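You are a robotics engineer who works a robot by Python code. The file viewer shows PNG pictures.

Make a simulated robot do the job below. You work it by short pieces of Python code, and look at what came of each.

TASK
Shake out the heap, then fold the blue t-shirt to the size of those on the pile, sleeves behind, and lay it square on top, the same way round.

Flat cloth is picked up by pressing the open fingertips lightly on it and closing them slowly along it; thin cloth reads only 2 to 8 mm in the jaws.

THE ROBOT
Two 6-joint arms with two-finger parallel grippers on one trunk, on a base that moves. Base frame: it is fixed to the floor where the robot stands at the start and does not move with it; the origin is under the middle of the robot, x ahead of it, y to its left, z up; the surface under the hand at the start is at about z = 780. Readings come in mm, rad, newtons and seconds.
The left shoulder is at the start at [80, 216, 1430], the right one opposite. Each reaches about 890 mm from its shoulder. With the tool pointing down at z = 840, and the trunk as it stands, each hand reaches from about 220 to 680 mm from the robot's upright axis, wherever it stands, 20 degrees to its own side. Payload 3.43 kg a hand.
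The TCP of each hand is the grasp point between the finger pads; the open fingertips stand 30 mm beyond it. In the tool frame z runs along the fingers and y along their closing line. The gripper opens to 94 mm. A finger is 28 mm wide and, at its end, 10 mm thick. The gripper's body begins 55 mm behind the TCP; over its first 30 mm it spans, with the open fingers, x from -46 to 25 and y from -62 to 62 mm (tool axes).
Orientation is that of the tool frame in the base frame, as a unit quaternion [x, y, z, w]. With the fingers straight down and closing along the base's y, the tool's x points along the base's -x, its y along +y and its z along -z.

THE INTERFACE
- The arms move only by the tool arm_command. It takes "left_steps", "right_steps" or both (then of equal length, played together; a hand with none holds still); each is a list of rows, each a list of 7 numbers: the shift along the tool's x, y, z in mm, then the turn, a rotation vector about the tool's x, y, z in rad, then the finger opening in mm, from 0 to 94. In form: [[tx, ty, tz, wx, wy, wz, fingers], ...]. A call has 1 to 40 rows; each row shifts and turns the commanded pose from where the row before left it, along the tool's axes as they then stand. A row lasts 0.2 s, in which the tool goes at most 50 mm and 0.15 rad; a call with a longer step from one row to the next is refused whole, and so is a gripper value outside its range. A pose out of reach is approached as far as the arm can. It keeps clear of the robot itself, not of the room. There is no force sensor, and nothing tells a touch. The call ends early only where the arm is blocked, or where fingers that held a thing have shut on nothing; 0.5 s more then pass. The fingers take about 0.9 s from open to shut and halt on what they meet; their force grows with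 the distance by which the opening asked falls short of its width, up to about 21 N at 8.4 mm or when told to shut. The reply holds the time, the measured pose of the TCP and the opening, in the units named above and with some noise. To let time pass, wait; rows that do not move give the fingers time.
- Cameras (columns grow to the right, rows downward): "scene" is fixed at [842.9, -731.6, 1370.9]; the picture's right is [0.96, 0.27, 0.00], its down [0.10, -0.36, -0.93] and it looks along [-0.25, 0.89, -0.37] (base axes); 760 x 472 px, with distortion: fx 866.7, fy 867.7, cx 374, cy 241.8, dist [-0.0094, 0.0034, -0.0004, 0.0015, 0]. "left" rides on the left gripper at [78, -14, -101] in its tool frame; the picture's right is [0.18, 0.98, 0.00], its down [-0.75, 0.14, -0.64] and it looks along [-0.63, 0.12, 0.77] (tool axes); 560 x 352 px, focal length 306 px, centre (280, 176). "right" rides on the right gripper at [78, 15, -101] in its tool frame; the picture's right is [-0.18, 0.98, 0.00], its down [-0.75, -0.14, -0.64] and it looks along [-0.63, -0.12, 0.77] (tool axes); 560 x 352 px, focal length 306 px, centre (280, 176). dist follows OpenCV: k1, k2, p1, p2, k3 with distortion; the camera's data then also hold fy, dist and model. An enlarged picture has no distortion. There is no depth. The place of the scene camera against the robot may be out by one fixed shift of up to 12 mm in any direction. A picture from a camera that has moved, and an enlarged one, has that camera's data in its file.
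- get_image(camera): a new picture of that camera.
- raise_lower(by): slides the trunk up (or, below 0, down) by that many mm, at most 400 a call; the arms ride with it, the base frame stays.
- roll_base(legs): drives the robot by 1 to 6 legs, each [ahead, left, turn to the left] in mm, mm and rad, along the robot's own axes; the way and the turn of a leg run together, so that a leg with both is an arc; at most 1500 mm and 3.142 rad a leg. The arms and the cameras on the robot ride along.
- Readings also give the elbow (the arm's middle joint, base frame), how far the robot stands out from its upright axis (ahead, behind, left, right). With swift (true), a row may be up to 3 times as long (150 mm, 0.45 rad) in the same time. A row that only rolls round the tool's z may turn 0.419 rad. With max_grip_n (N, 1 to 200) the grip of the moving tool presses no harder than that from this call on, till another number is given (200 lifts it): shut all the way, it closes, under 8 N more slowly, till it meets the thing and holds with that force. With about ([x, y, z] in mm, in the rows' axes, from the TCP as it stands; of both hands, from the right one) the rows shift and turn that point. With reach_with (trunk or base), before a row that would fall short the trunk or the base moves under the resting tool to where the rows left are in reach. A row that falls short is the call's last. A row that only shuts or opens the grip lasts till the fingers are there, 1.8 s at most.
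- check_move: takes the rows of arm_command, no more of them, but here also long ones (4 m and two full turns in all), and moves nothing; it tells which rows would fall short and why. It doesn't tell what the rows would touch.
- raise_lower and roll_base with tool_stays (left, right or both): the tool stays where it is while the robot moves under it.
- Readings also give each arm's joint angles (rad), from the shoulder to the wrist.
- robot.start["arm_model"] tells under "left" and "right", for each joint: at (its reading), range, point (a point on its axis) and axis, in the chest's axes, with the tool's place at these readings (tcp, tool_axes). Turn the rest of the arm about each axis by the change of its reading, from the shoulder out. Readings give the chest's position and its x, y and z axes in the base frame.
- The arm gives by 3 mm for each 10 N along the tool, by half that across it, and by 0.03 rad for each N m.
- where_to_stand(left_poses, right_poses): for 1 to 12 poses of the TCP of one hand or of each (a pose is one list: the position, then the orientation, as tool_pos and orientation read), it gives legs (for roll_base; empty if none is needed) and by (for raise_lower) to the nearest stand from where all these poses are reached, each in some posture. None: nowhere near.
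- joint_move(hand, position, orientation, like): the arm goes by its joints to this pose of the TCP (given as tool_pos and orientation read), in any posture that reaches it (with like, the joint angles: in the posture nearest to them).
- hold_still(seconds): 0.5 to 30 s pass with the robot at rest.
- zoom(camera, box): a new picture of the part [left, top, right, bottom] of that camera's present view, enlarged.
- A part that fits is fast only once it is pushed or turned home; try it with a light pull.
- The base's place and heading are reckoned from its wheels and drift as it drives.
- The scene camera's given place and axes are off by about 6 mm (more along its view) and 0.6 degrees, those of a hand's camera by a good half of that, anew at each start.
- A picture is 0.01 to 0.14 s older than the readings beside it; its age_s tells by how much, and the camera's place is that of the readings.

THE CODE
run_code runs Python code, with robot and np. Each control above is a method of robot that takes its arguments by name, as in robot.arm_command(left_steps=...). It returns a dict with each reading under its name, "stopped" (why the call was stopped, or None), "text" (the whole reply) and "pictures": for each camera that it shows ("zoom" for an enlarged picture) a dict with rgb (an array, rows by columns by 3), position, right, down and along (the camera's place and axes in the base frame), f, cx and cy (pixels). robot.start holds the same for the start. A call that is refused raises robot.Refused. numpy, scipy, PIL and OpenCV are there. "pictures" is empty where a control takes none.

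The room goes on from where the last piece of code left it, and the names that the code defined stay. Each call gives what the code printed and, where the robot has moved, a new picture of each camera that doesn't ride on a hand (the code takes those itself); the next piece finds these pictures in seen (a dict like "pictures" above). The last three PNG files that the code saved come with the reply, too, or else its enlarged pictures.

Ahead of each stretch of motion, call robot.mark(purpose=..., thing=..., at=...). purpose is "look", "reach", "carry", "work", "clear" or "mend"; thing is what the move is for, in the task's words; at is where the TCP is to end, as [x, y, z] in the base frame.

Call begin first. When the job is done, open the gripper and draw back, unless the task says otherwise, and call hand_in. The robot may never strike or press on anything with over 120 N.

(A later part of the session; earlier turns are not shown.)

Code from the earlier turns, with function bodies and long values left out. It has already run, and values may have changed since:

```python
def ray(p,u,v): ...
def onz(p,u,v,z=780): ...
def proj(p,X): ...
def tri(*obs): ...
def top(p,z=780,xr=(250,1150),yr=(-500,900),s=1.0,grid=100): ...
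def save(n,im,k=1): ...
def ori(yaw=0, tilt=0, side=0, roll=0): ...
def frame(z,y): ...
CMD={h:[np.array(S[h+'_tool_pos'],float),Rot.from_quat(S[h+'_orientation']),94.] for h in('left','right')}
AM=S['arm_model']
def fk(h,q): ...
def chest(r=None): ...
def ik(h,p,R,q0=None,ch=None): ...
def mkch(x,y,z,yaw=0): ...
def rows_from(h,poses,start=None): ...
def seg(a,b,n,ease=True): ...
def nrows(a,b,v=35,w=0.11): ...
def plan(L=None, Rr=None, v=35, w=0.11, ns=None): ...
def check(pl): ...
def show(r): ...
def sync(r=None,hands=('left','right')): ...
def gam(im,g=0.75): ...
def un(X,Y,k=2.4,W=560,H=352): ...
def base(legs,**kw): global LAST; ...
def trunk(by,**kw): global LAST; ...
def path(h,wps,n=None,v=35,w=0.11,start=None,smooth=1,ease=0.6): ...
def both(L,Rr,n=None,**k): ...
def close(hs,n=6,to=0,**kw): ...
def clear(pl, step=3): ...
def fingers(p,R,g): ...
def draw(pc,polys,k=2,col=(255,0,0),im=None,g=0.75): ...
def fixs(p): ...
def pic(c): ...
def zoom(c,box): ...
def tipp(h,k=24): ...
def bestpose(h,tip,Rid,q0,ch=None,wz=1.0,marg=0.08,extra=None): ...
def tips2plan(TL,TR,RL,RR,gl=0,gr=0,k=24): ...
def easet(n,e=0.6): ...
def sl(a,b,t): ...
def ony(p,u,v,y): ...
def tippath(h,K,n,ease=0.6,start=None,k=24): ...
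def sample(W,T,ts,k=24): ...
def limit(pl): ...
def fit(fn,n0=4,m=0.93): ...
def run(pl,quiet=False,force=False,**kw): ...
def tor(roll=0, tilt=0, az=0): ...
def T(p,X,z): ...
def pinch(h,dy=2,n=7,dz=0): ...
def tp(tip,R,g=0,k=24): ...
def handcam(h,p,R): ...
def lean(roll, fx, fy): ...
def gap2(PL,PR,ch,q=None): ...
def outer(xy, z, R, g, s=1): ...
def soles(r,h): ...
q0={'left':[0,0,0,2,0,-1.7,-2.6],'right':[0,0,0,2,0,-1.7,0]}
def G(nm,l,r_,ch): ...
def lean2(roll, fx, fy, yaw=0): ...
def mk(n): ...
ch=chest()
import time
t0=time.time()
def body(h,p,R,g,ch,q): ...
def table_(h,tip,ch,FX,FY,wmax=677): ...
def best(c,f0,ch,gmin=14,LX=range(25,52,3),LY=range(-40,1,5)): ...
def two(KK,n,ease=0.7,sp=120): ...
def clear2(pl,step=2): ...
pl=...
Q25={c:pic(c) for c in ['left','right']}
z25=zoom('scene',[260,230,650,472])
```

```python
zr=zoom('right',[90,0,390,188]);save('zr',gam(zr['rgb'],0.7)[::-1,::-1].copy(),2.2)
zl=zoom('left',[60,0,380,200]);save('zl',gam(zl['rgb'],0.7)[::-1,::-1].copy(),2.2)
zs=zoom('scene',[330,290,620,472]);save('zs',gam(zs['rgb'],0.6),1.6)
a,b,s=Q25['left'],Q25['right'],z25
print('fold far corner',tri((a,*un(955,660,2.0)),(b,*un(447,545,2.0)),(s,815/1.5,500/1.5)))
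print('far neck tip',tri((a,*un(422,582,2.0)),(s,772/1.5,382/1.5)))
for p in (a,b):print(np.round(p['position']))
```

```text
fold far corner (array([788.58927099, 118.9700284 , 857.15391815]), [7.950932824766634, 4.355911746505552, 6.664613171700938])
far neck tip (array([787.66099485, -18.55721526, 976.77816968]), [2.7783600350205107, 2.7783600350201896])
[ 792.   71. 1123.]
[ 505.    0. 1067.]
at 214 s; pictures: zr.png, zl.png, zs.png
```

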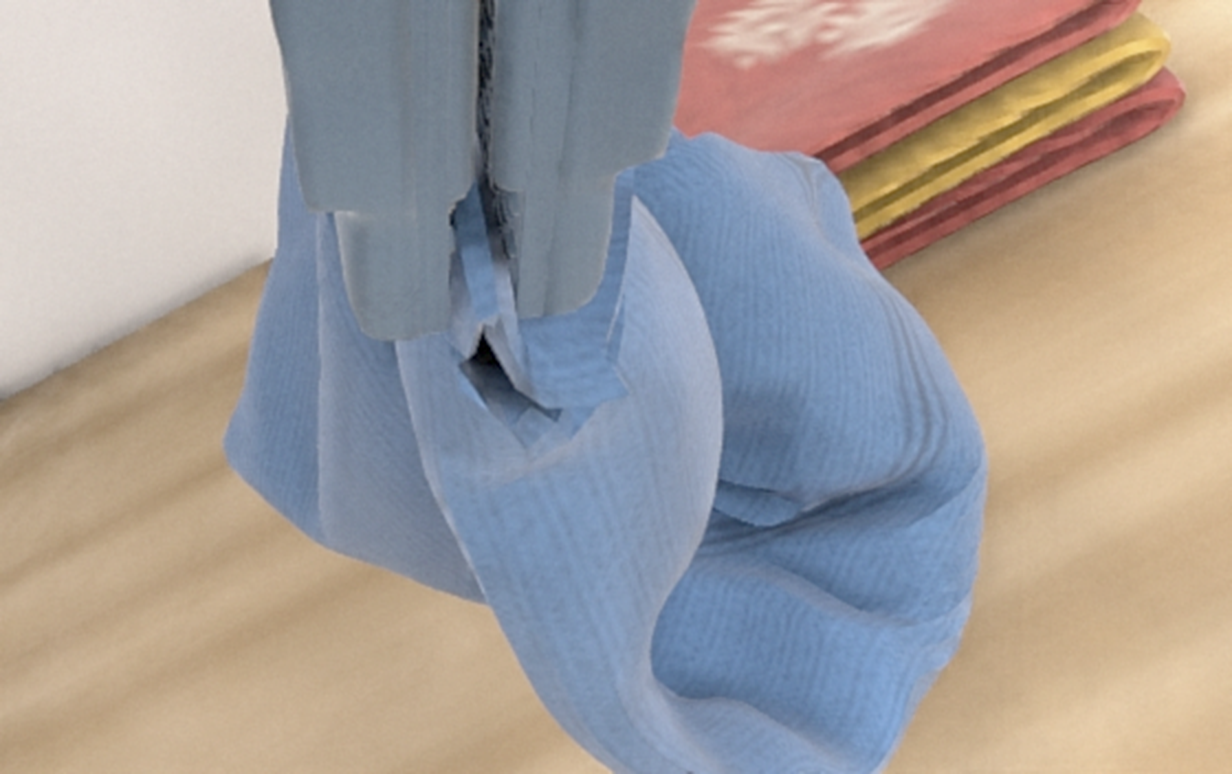

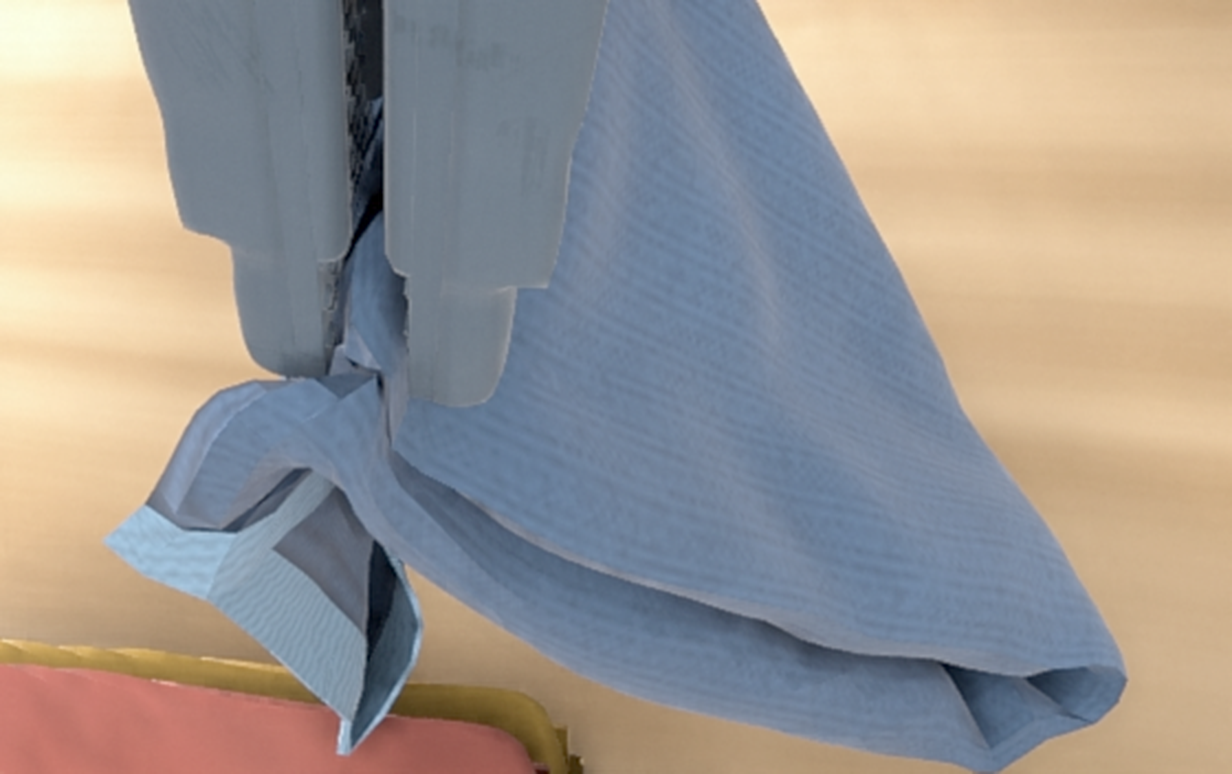

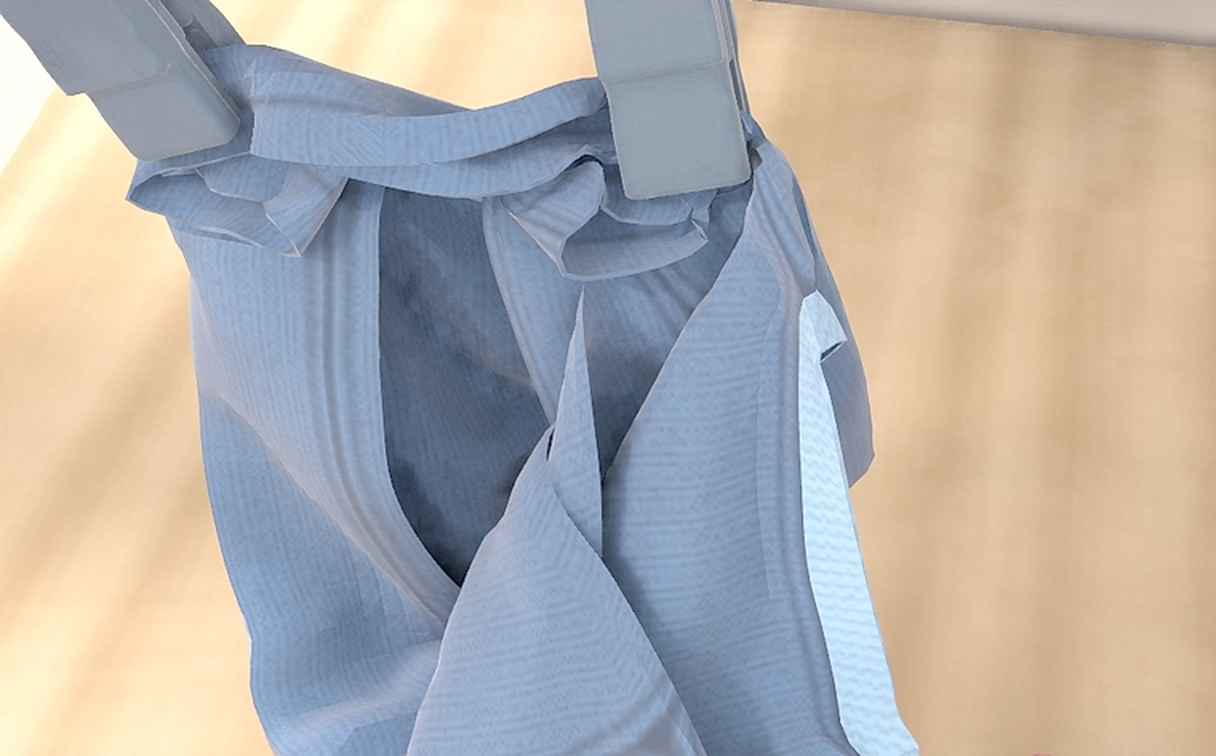

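```python
a,b,s=Q25['left'],Q25['right'],z25
Sf=np.array([765,15,982.]);Hn=np.array([628,15,980.])
def along(p,u,v,c,L):
    o=np.array(p['position']);d=onz(p,u,v,800)-o;d/=np.linalg.norm(d);bq=d@(o-c);D=bq*bq-((o-c)@(o-c)-L*L)
    return None if D<0 else (o+d*(-bq+np.sqrt(D))).round()
for nm,(X,Y) in [('bump',(820,163)),('top',(700,135)),('seam start',(880,290)),('outer',(985,455)),('outer2',(950,660)),('outer3',(880,770)),('crease',(655,670)),('hem edge low',(610,772)),('Ffar',(225,445))]:
    uv=un(X,Y,2.2);print(nm,[onz(zr,*uv,z).round() for z in (785,810,840,870)],'175 from Sfar',along(zr,*uv,Sf,175))
print('near neck tip',tri((zl,*un(345,752,2.2)),(s,845/1.5,705/1.5)),[onz(zl,*un(345,752,2.2),z).round() for z in (900,880,860)])
print('sleeve tip',[ony(zs,583/1.6,290/1.6,y).round() for y in (-40,0,40)])
```

```text
bump [array([885., -87., 785.]), array([851., -80., 810.]), array([811., -70., 840.]), array([771., -61., 870.])] 175 from Sfar [814. -71. 838.]
top [array([938., -59., 785.]), array([899., -53., 810.]), array([853., -47., 840.]), array([807., -41., 870.])] 175 from Sfar [850. -47. 842.]
seam start [array([813., -73., 785.]), array([785., -67., 810.]), array([753., -59., 840.]), array([720., -51., 870.])] 175 from Sfar [769. -63. 825.]
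outer [array([741., -66., 785.]), array([720., -60., 810.]), array([695., -53., 840.]), array([670., -46., 870.])] 175 from Sfar [699. -54. 835.]
outer2 [array([695., -29., 785.]), array([679., -26., 810.]), array([658., -23., 840.]), array([638., -20., 870.])] 175 from Sfar [645. -21. 860.]
outer3 [array([680.,  -3., 785.]), array([665.,  -2., 810.]), array([646.,  -2., 840.]), array([627.,  -2., 870.])] 175 from Sfar None
crease [array([727.,  36., 785.]), array([708.,  33., 810.]), array([684.,  29., 840.]), array([660.,  25., 870.])] 175 from Sfar [699.  31. 821.]
hem edge low [array([708.,  55., 785.]), array([690.,  50., 810.]), array([668.,  44., 840.]), array([647.,  39., 870.])] 175 from Sfar [669.  45. 838.]
Ffar [array([897., 159., 785.]), array([862., 145., 810.]), array([820., 128., 840.]), array([779., 112., 870.])] 175 from Sfar [806. 123. 850.]
near neck tip (array([818.27782173, -22.53007674, 863.62836877]), [1.9145133398116916, 1.9145133398118936]) [array([816.,  -9., 900.]), array([818., -17., 880.]), array([821., -24., 860.])]
sleeve tip [array([737., -40., 982.]), array([731.,   0., 959.]), array([725.,  40., 936.])]
at 214 s; pictures: none, as the robot has not moved
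```

```python
def two(KK,n,ease=0.7,sp=120,g=(0,0)):
    KL=[];KR=[];T=[0];pr=(tipp('left',30)+tipp('right',30))/2
    for c,yaw,l,r_,*rest in KK:
        c=np.array(c,float);d=sp/2*np.array([np.cos(np.radians(yaw)),np.sin(np.radians(yaw)),0])+np.array([0,0,rest[0] if rest else 0])
        KL.append(tp(c+d,lean2(-180,*l,yaw=yaw),g[0],30));KR.append(tp(c-d,lean2(0,*r_,yaw=yaw),g[1],30))
        T.append(T[-1]+np.linalg.norm(c-pr)+5);pr=c
    T=np.array(T)/T[-1];t=easet(n,ease)
    return {'left':sample(tippath('left',KL,0,k=30),T,t,k=30),'right':sample(tippath('right',KR,0,k=30),T,t,k=30)}
K1=[((668,15,968),0,(13,-16),(21,24)),((660,18,930),3,(8,-14),(17,21)),((652,52,898),8,(5,-12),(14,15)),((638,120,872),16,(3,-14),(12,7))]
K2=[((618,205,830),23,(3,-18),(10,0)),((608,240,806),25,(3,-20),(10,-3))]
pl=two(K1+K2,24);print(limit(pl));clear2(pl);check(pl)
pl=two(K1,14);print(limit(pl));check(pl)
```

```text
0.44172558284279434
gaps [36. 40. 44. 47. 39. 33. 28. 24. 22. 21. 17. 12. 10.] xmax 822 ymin -229 err 0.0 0.0 wdL 482
24 rows; right hand would fall short: row 21, 22, 23, 24 (row 21: the arm would meet the robot's body; short by 9.0 mm and 0.017 rad; no clear posture reaches the last pose from here; it does with the base 0.0 mm ahead and 100.0 to the left and the trunk moved by 150.0; with reach_with the robot looks for a place from which the rows are in reach)
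0.41709541315707027
14 rows; every row is in reach
at 214 s; pictures: scene
```

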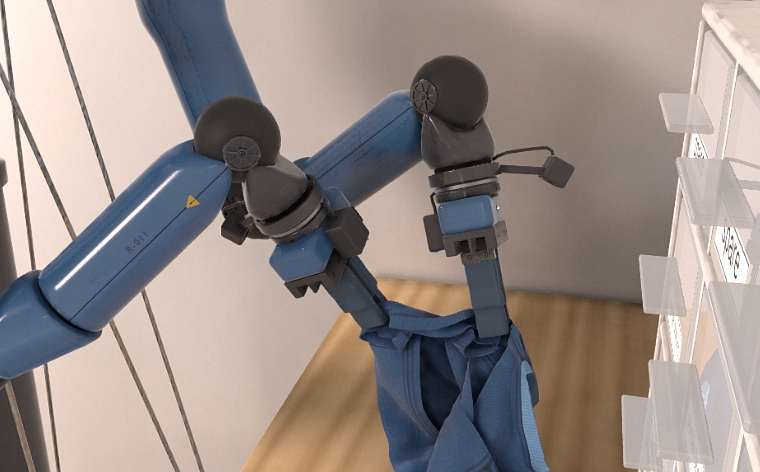

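```python
K1=[((670,15,968),0,(13,-16),(21,24)),((663,18,930),3,(8,-14),(17,21)),((657,52,898),8,(5,-12),(14,16)),((647,120,872),15,(3,-14),(11,12))]
for end,yaw,r_ in [((625,240,806),22,(6,10)),((630,260,806),20,(6,14)),((620,240,806),22,(2,4)),((630,280,806),20,(4,18))]:
    pl=two(K1+[((end[0]+8,end[1]-35,830),yaw-2,(3,-18),r_),(end,yaw,(3,-20),r_)],26);print(end);clear2(pl,4);check(pl)
```

```text
(625, 240, 806)
gaps [36. 44. 42. 35. 32. 30. 32. 32.] xmax 822 ymin -227 err 0.0 0.0 wdL 489
26 rows; every row is in reach
(630, 260, 806)
gaps [36. 44. 41. 35. 31. 30. 32. 32.] xmax 822 ymin -227 err 0.0 0.0 wdL 498
26 rows; every row is in reach
(620, 240, 806)
gaps [36. 44. 42. 35. 26. 21. 24. 24.] xmax 822 ymin -227 err 0.0 0.0 wdL 486
26 rows; every row is in reach
(630, 280, 806)
gaps [36. 44. 40. 34. 32. 32. 32. 32.] xmax 822 ymin -227 err 7.9 0.0 wdL 501
26 rows; left hand would fall short: row 26 (row 26: joint 6 at its end (1 is at the shoulder); short by 7.0 mm and 0.0 rad; another posture of the arm reaches the last pose; with reach_with the robot looks for a place from which the rows are in reach)
at 214 s; pictures: scene
```

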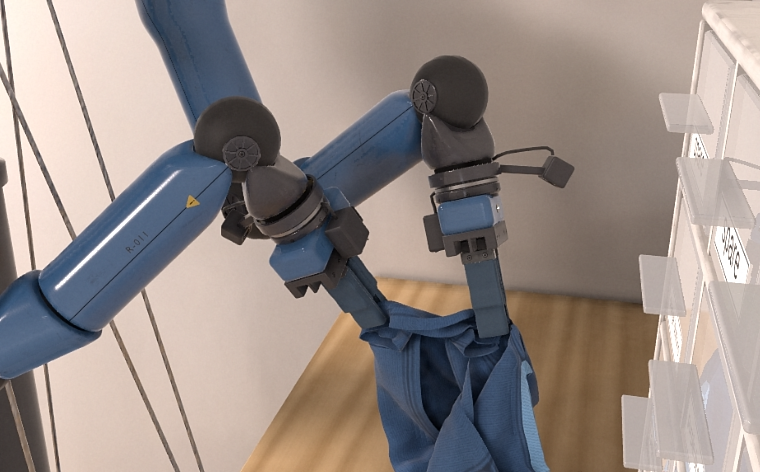

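```python
pl=two(K1,14)
robot.mark(purpose='mend',thing='blue t-shirt whose shoulder slipped',at=list(map(float,pl['left'][-1][0].round())))
r=run(pl)
Q26={c:pic(c) for c in ['left','right']}
save('qr',gam(Q26['right']['rgb'],0.7)[::-1,::-1].copy(),2.0)
save('ql',gam(Q26['left']['rgb'],0.7)[::-1,::-1].copy(),2.0)
z26=zoom('scene',[300,260,640,472]);save('zs',gam(z26['rgb'],0.65),1.5)
```

```text
t 217.2 stopped: None
left [701.0, 141.5, 900.5] err [-0.6 -0.6 -0.6] 0.004 grip 8.1 q [-0.176, 0.141, 0.0, 1.838, 0.208, -1.82, -2.625]
right [584.9, 98.4, 901.6] err [-0.2  1.3  0.8] 0.008 grip 6.1 q [-0.691, 0.023, 0.0, 1.983, 0.112, -1.742, 0.487]
base [209.3, 39.0, -0.002] chest [209.8, 42.0, 1360.3]
at 217 s; pictures: scene, qr.png, ql.png, zs.png
```

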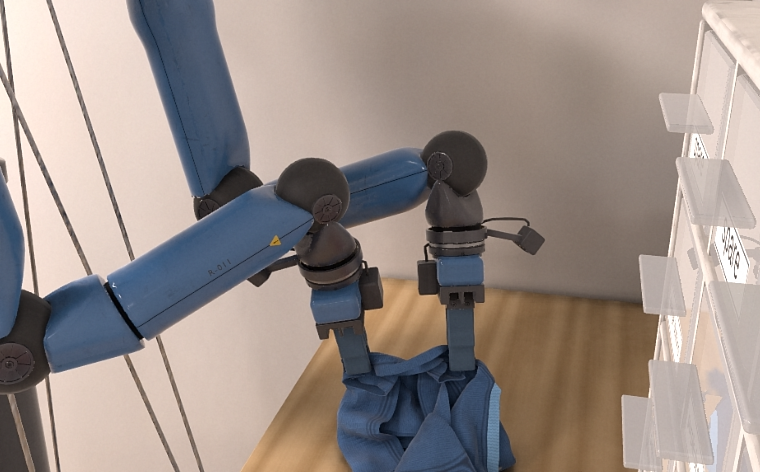

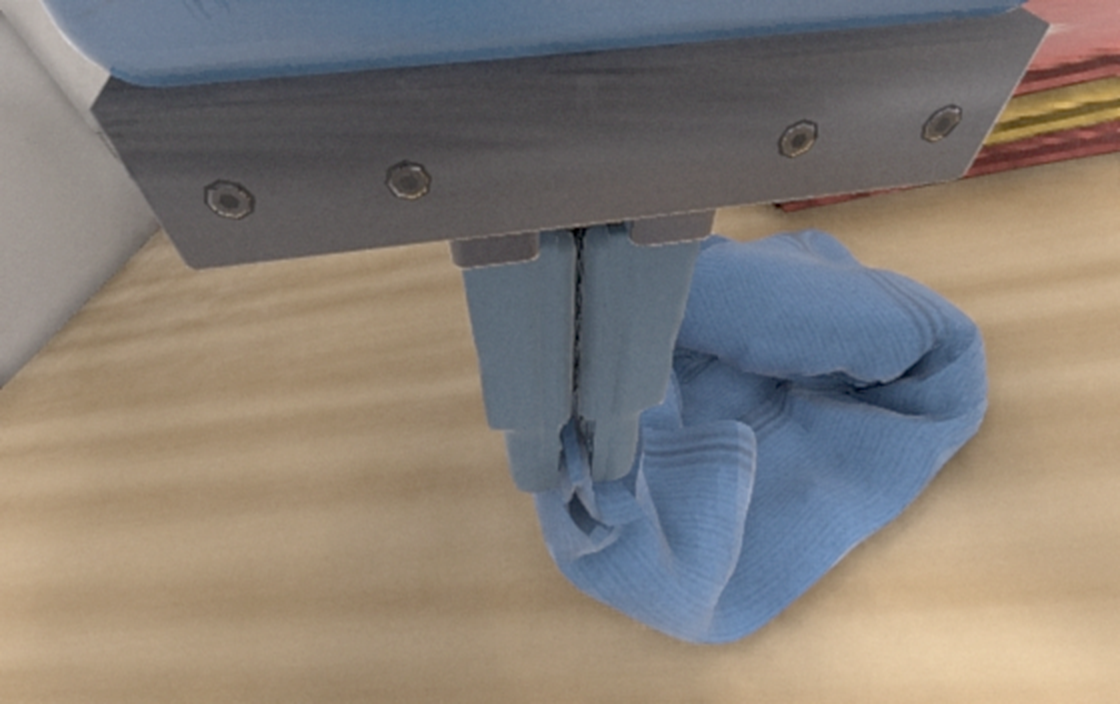

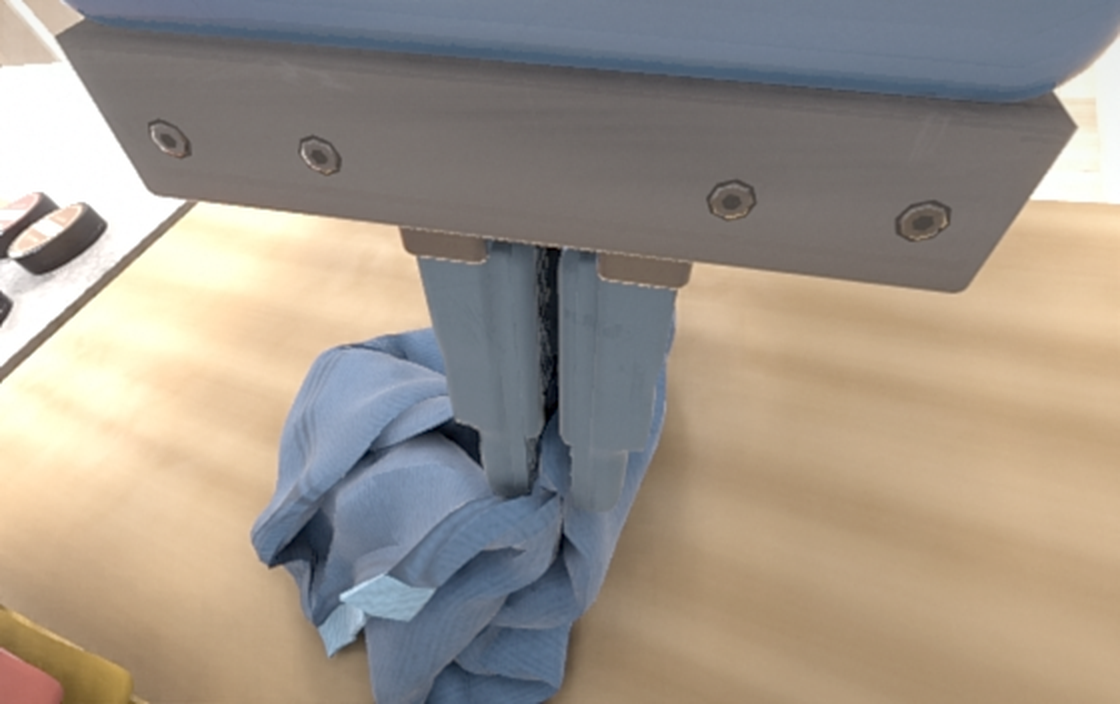

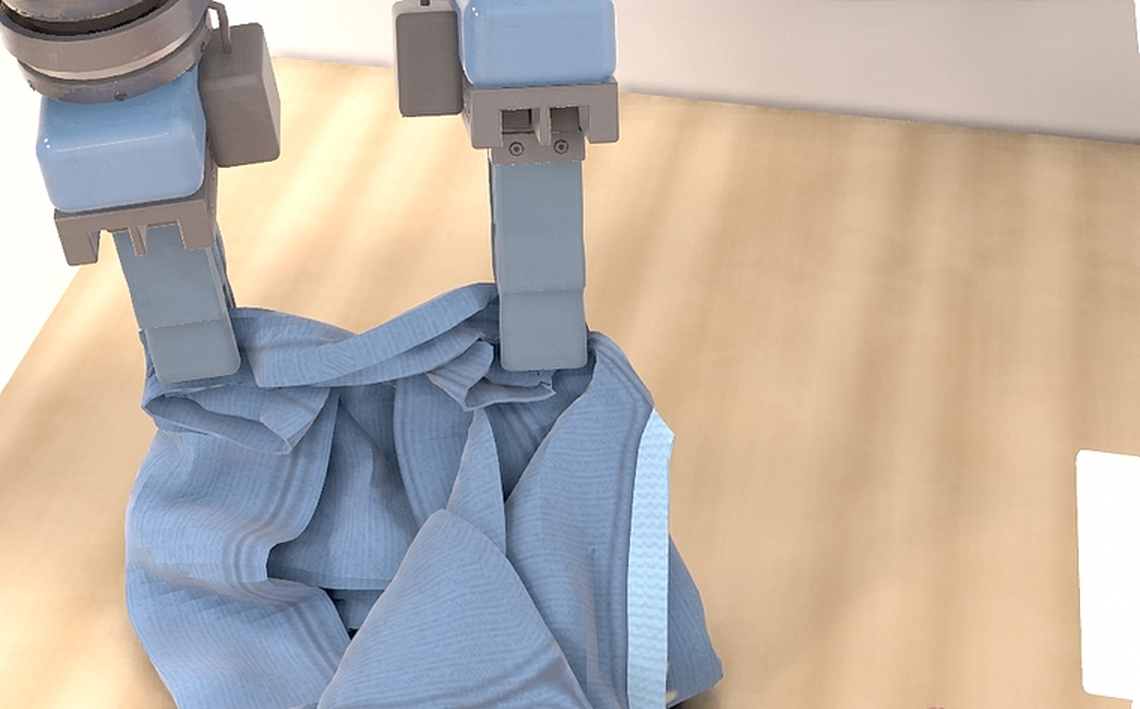

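```python
pl=two([((638,185,845),18,(3,-17),(8,13)),((632,230,820),20,(3,-19),(6,13)),((629,258,808),20,(3,-20),(6,14))],11)
clear2(pl,3);check(pl)
robot.mark(purpose='mend',thing='blue t-shirt whose shoulder slipped',at=list(map(float,pl['left'][-1][0].round())))
r=run(pl)
Q27={c:pic(c) for c in ['left','right']}
save('qr',gam(Q27['right']['rgb'],0.7)[::-1,::-1].copy(),2.0)
save('ql',gam(Q27['left']['rgb'],0.7)[::-1,::-1].copy(),2.0)
z27=zoom('scene',[270,290,560,472]);save('zs',gam(z27['rgb'],0.65),1.6)
```

```text
gaps [34. 33. 33. 32. 32.] xmax 792 ymin -222 err 0.0 0.0 wdL 496
11 rows; every row is in reach
t 220.2 stopped: None
left [678.9, 286.6, 834.9] err [-1.5 -1.  -1.3] 0.002 grip 7.9 q [0.255, 0.03, 0.0, 1.745, 0.344, -1.677, -2.981]
right [572.1, 230.4, 837.7] err [-0.   0.8  0.8] 0.006 grip 6.1 q [-0.899, 0.264, 0.0, 1.473, 0.154, -1.518, 0.574]
base [209.3, 39.0, -0.002] chest [209.4, 41.7, 1360.3]
at 220 s; pictures: scene, qr.png, ql.png, zs.png
```

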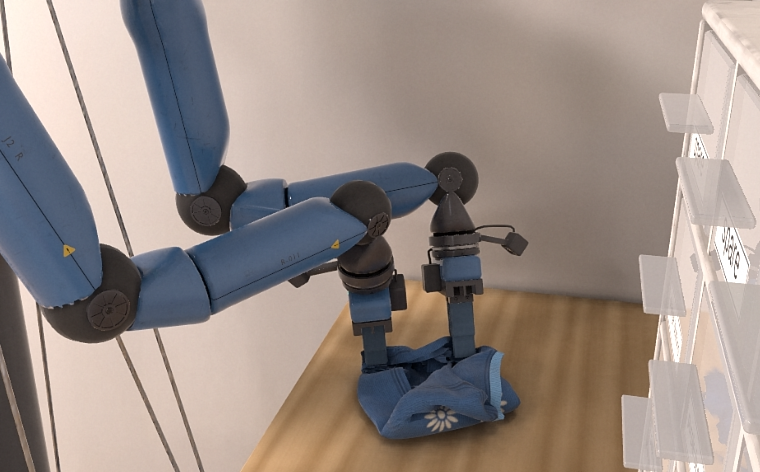

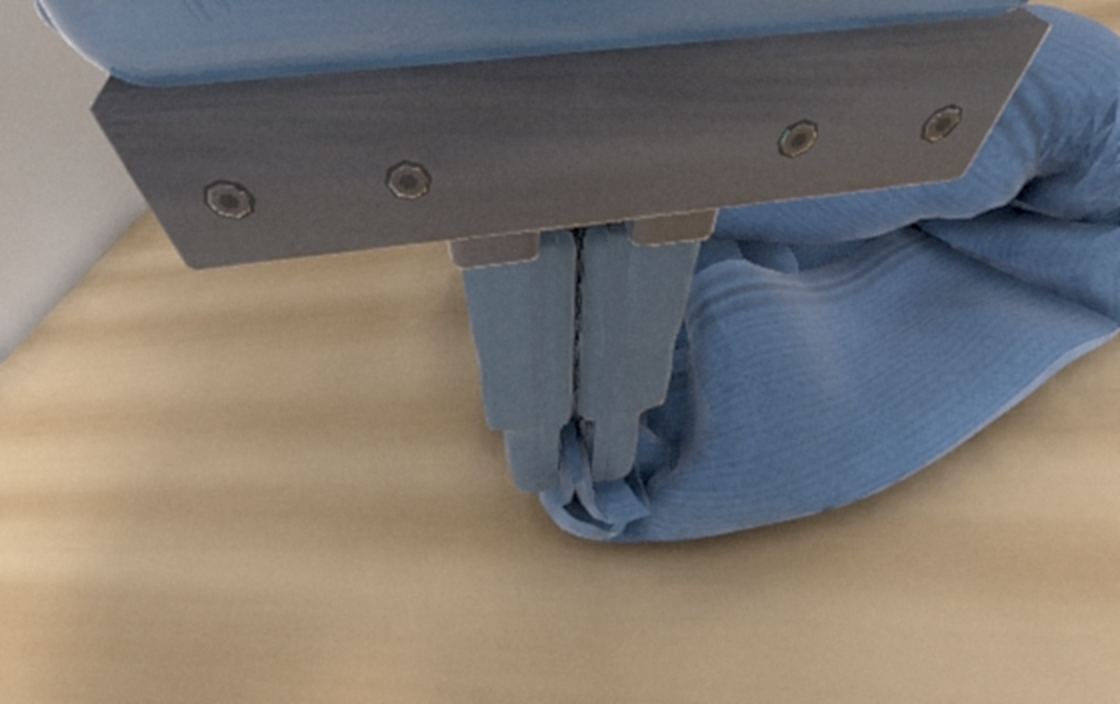

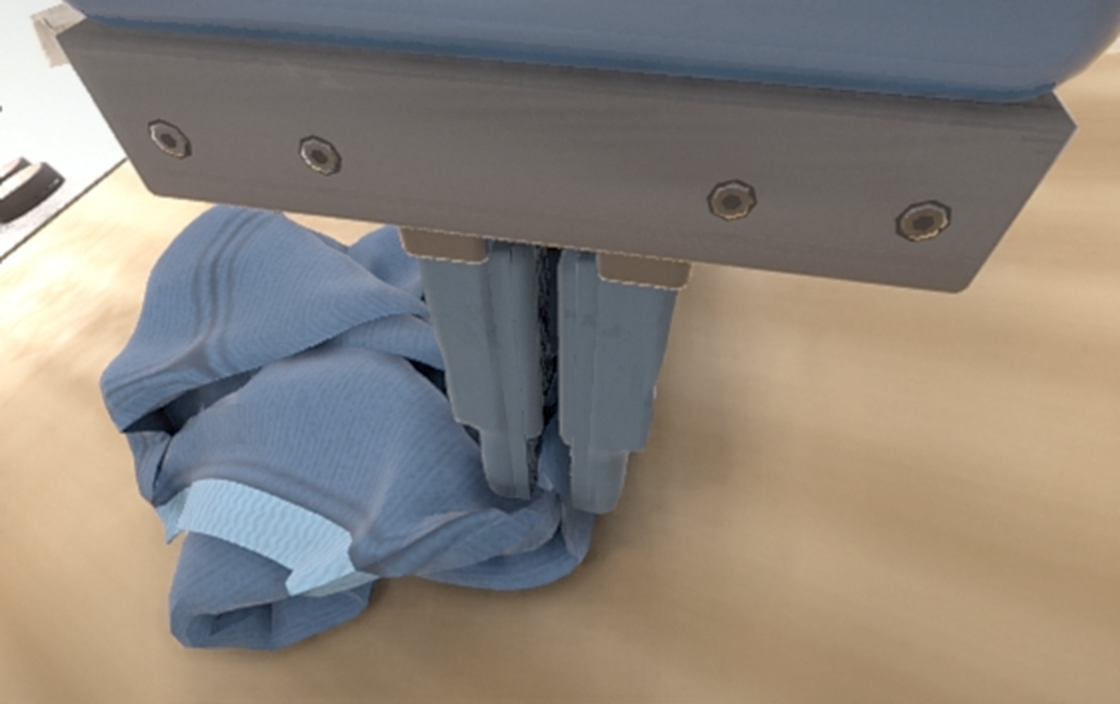

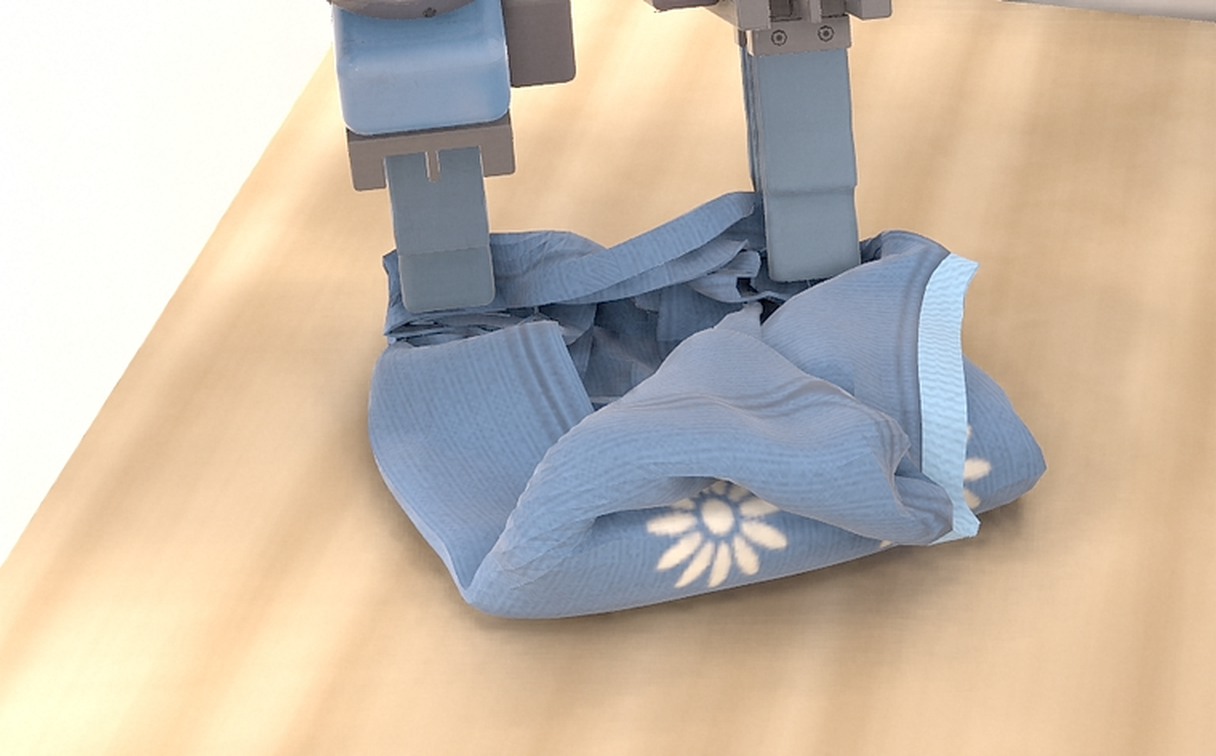

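```python
a,b,s=Q27['left'],Q27['right'],z27
def S_(X,Y,k=1.6): return (s,X/k,Y/k)
def A_(X,Y): return (a,*un(X,Y,2.0))
def B_(X,Y): return (b,*un(X,Y,2.0))
print('far neck tip',tri(A_(290,596),S_(978,264)))
print('near neck tip',tri(A_(168,543),S_(978,535)))
print('near shoulder?',tri(A_(122,432),S_(905,440)),tri(A_(101,382),S_(895,480)))
print('Ffar',tri(A_(180,640),S_(1045,470)))
print('sleeve cap top',tri(A_(235,207),S_(545,460)))
print('Fnear',[onz(s,480/1.6,605/1.6,z).round() for z in (785,795)])
for X,Y in [(540,617),(750,585),(1000,510),(372,440),(420,530)]: print((X,Y),onz(s,X/1.6,Y/1.6,787).round())
zl=zoom('left',[330,20,530,260]);save('zl',gam(zl['rgb'],0.65)[::-1,::-1].copy(),2.2)
zs=zoom('scene',[420,355,530,440]);save('zs',gam(zs['rgb'],0.6),1.6)
save('t',gam(top(a,820,(520,800),(40,330),3,20),0.65))
```

```text
far neck tip (array([738.70893809, 255.05236146, 829.79198773]), [2.1371700264948195, 2.137170026494842])
near neck tip (array([752.95428721, 159.24524036, 795.21103369]), [1.1411990236341885, 1.141199023634306])
near shoulder? (array([732.08219165, 151.17341511, 827.8637516 ]), [1.6512987836549466, 1.6512987836548696]) (array([728.23288142, 125.15240982, 831.30772083]), [3.3993444579335175, 3.3993444579336014])
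Ffar (array([767.77956578, 196.20824497, 797.08123241]), [1.4473833617527234, 1.4473833617526193])
sleeve cap top (array([640.29095363, 100.08678838, 835.07775603]), [2.5102540126962958, 2.5102540126961297])
Fnear [array([620., 101., 785.]), array([623.,  87., 795.])]
(540, 617) [638.  97. 787.]
(750, 585) [692. 129. 787.]
(1000, 510) [755. 187. 787.]
(372, 440) [566. 173. 787.]
(420, 530) [594. 130. 787.]
at 220 s; pictures: zl.png, zs.png, t.png
```

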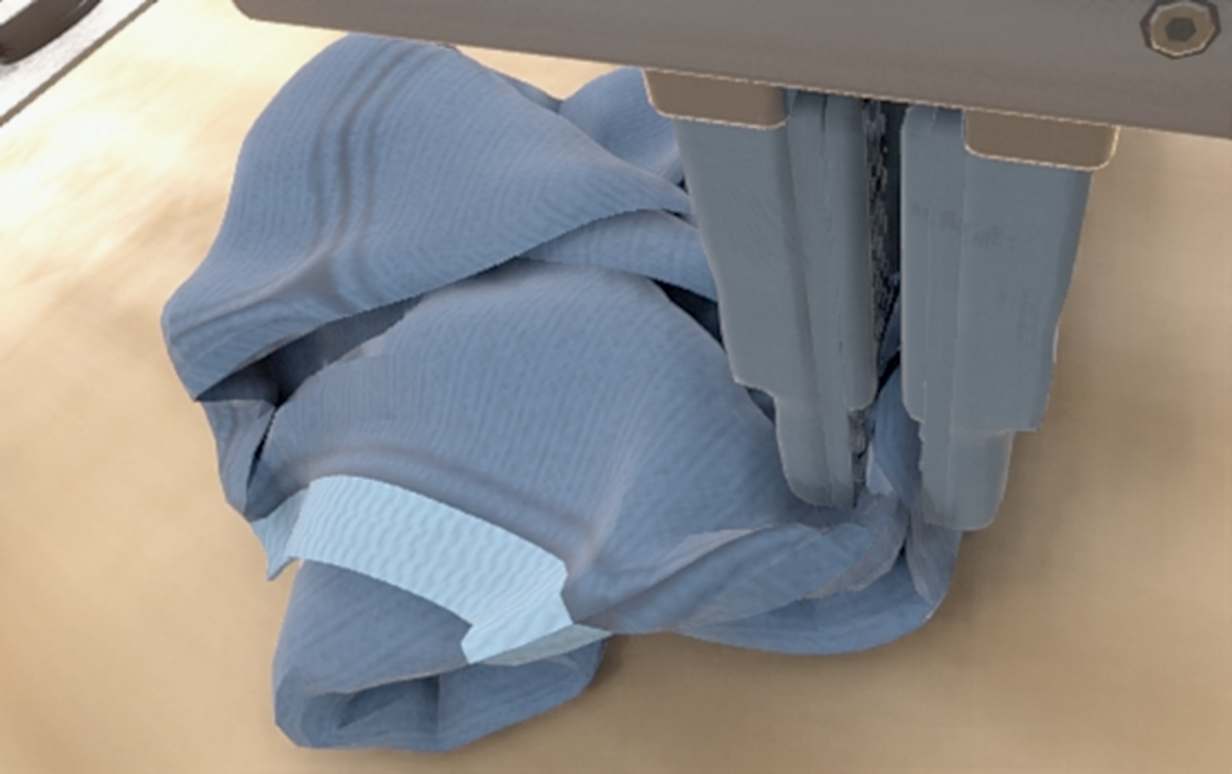

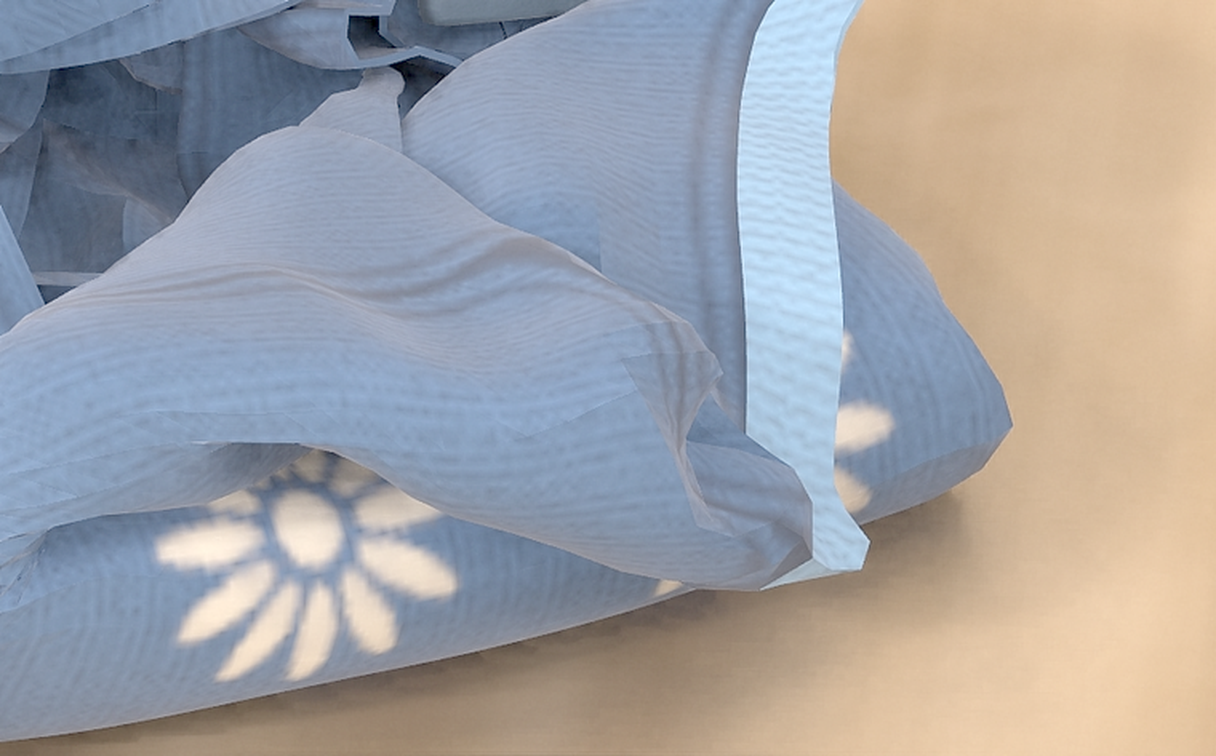

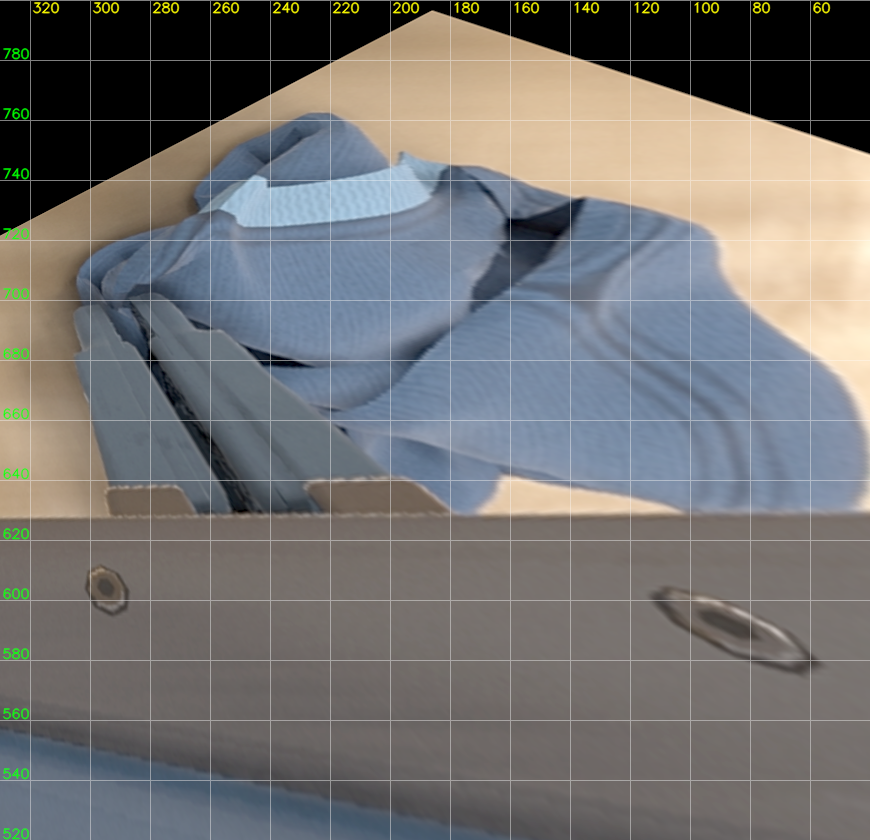

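```python
pR,RR,_=CMD['right']
Rg=lean2(0,8,55,yaw=15)
def mk(n):
    rel=[[pR+[0,1,1.5],RR,16],[pR+[0,3,4],RR,26],[pR+[0,5,14],RR,30]]
    W=tippath('right',[tp([576,238,856],lean2(0,8,16,yaw=20),34,30),tp([625,150,885],lean2(0,10,30,yaw=18),45,30),tp([720,70,862],lean2(0,8,50,yaw=15),60,30),tp([738,82,835],Rg,62,30)],0,start=rel[-1],k=30)
    return {'right':rel+sample(W,[0,0.14,0.45,0.85,1],easet(n,0.5),k=30)}
pl=fit(mk,n0=10,m=0.8)
def clear3(pl,step=2):
    n=len(next(iter(pl.values())));full={h:(pl[h] if h in pl else [CMD[h]]*n) for h in CMD};clear2(full,step)
clear3(pl);check(pl);clear(pl,4)
```

```text
gaps [ 30.  20.  17.  64.  85. 120. 155. 156. 156.] xmax 763 ymin -222 err 0.0 0.0 wdL 496
15 rows; every row is in reach
gap 16 (at 4) xmax 807 ymax 398 zmin(body) 831 ikerr 0.0 0.0 [ 0.26  0.04  0.    1.74  0.34 -1.68 -2.98] [-0.14  0.35  0.    1.14  0.97 -1.49 -0.14]
at 220 s; pictures: scene
```

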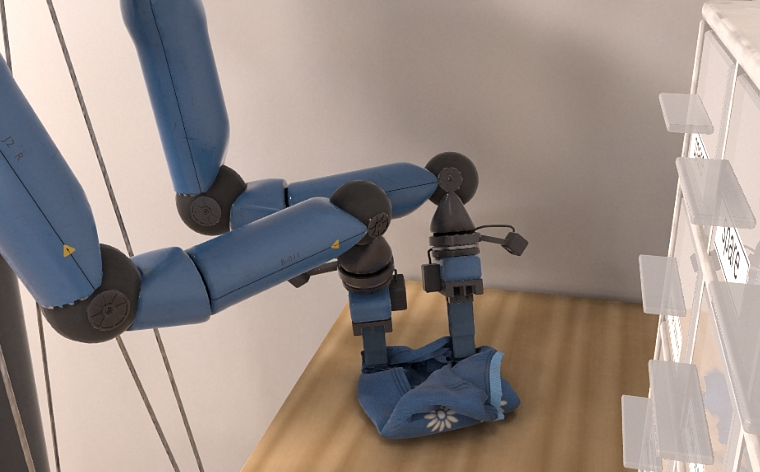

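```python
def mk(n):
    rel=[[pR+[0,1,1.5],RR,16],[pR+[0,3,4],RR,26],[pR+[0,5,14],RR,30]]
    W=tippath('right',[tp([575,232,858],lean2(0,9,18,yaw=20),34,30),tp([630,140,895],lean2(0,10,32,yaw=18),45,30),tp([718,72,872],lean2(0,8,50,yaw=15),60,30),tp([738,82,835],Rg,62,30)],0,start=rel[-1],k=30)
    return {'right':rel+sample(W,[0,0.14,0.47,0.84,1],easet(n,0.5),k=30)}
pl=fit(mk,n0=11,m=0.8)
robot.mark(purpose='mend',thing='loose shoulder of the blue t-shirt',at=list(map(float,pl['right'][-1][0].round())))
r=run(pl)
Q28={c:pic(c) for c in ['left','right']}
save('qr',gam(Q28['right']['rgb'],0.7)[::-1,::-1].copy(),2.4)
save('ql',gam(Q28['left']['rgb'],0.7)[::-1,::-1].copy(),2.4)
z28=zoom('scene',[300,300,580,472]);save('zs',gam(z28['rgb'],0.65),1.6)
```

```text
t 223.7 stopped: None
left [679.4, 286.5, 835.3] err [-1.  -1.1 -0.9] 0.002 grip 7.9 q [0.255, 0.031, 0.0, 1.745, 0.344, -1.679, -2.979]
right [740.2, 57.8, 853.5] err [-0.1  0.4  1.5] 0.008 grip 61.4 q [-0.141, 0.346, 0.0, 1.15, 0.963, -1.492, -0.127]
base [209.3, 39.0, -0.002] chest [209.7, 41.8, 1360.3]
at 224 s; pictures: scene, qr.png, ql.png, zs.png
```

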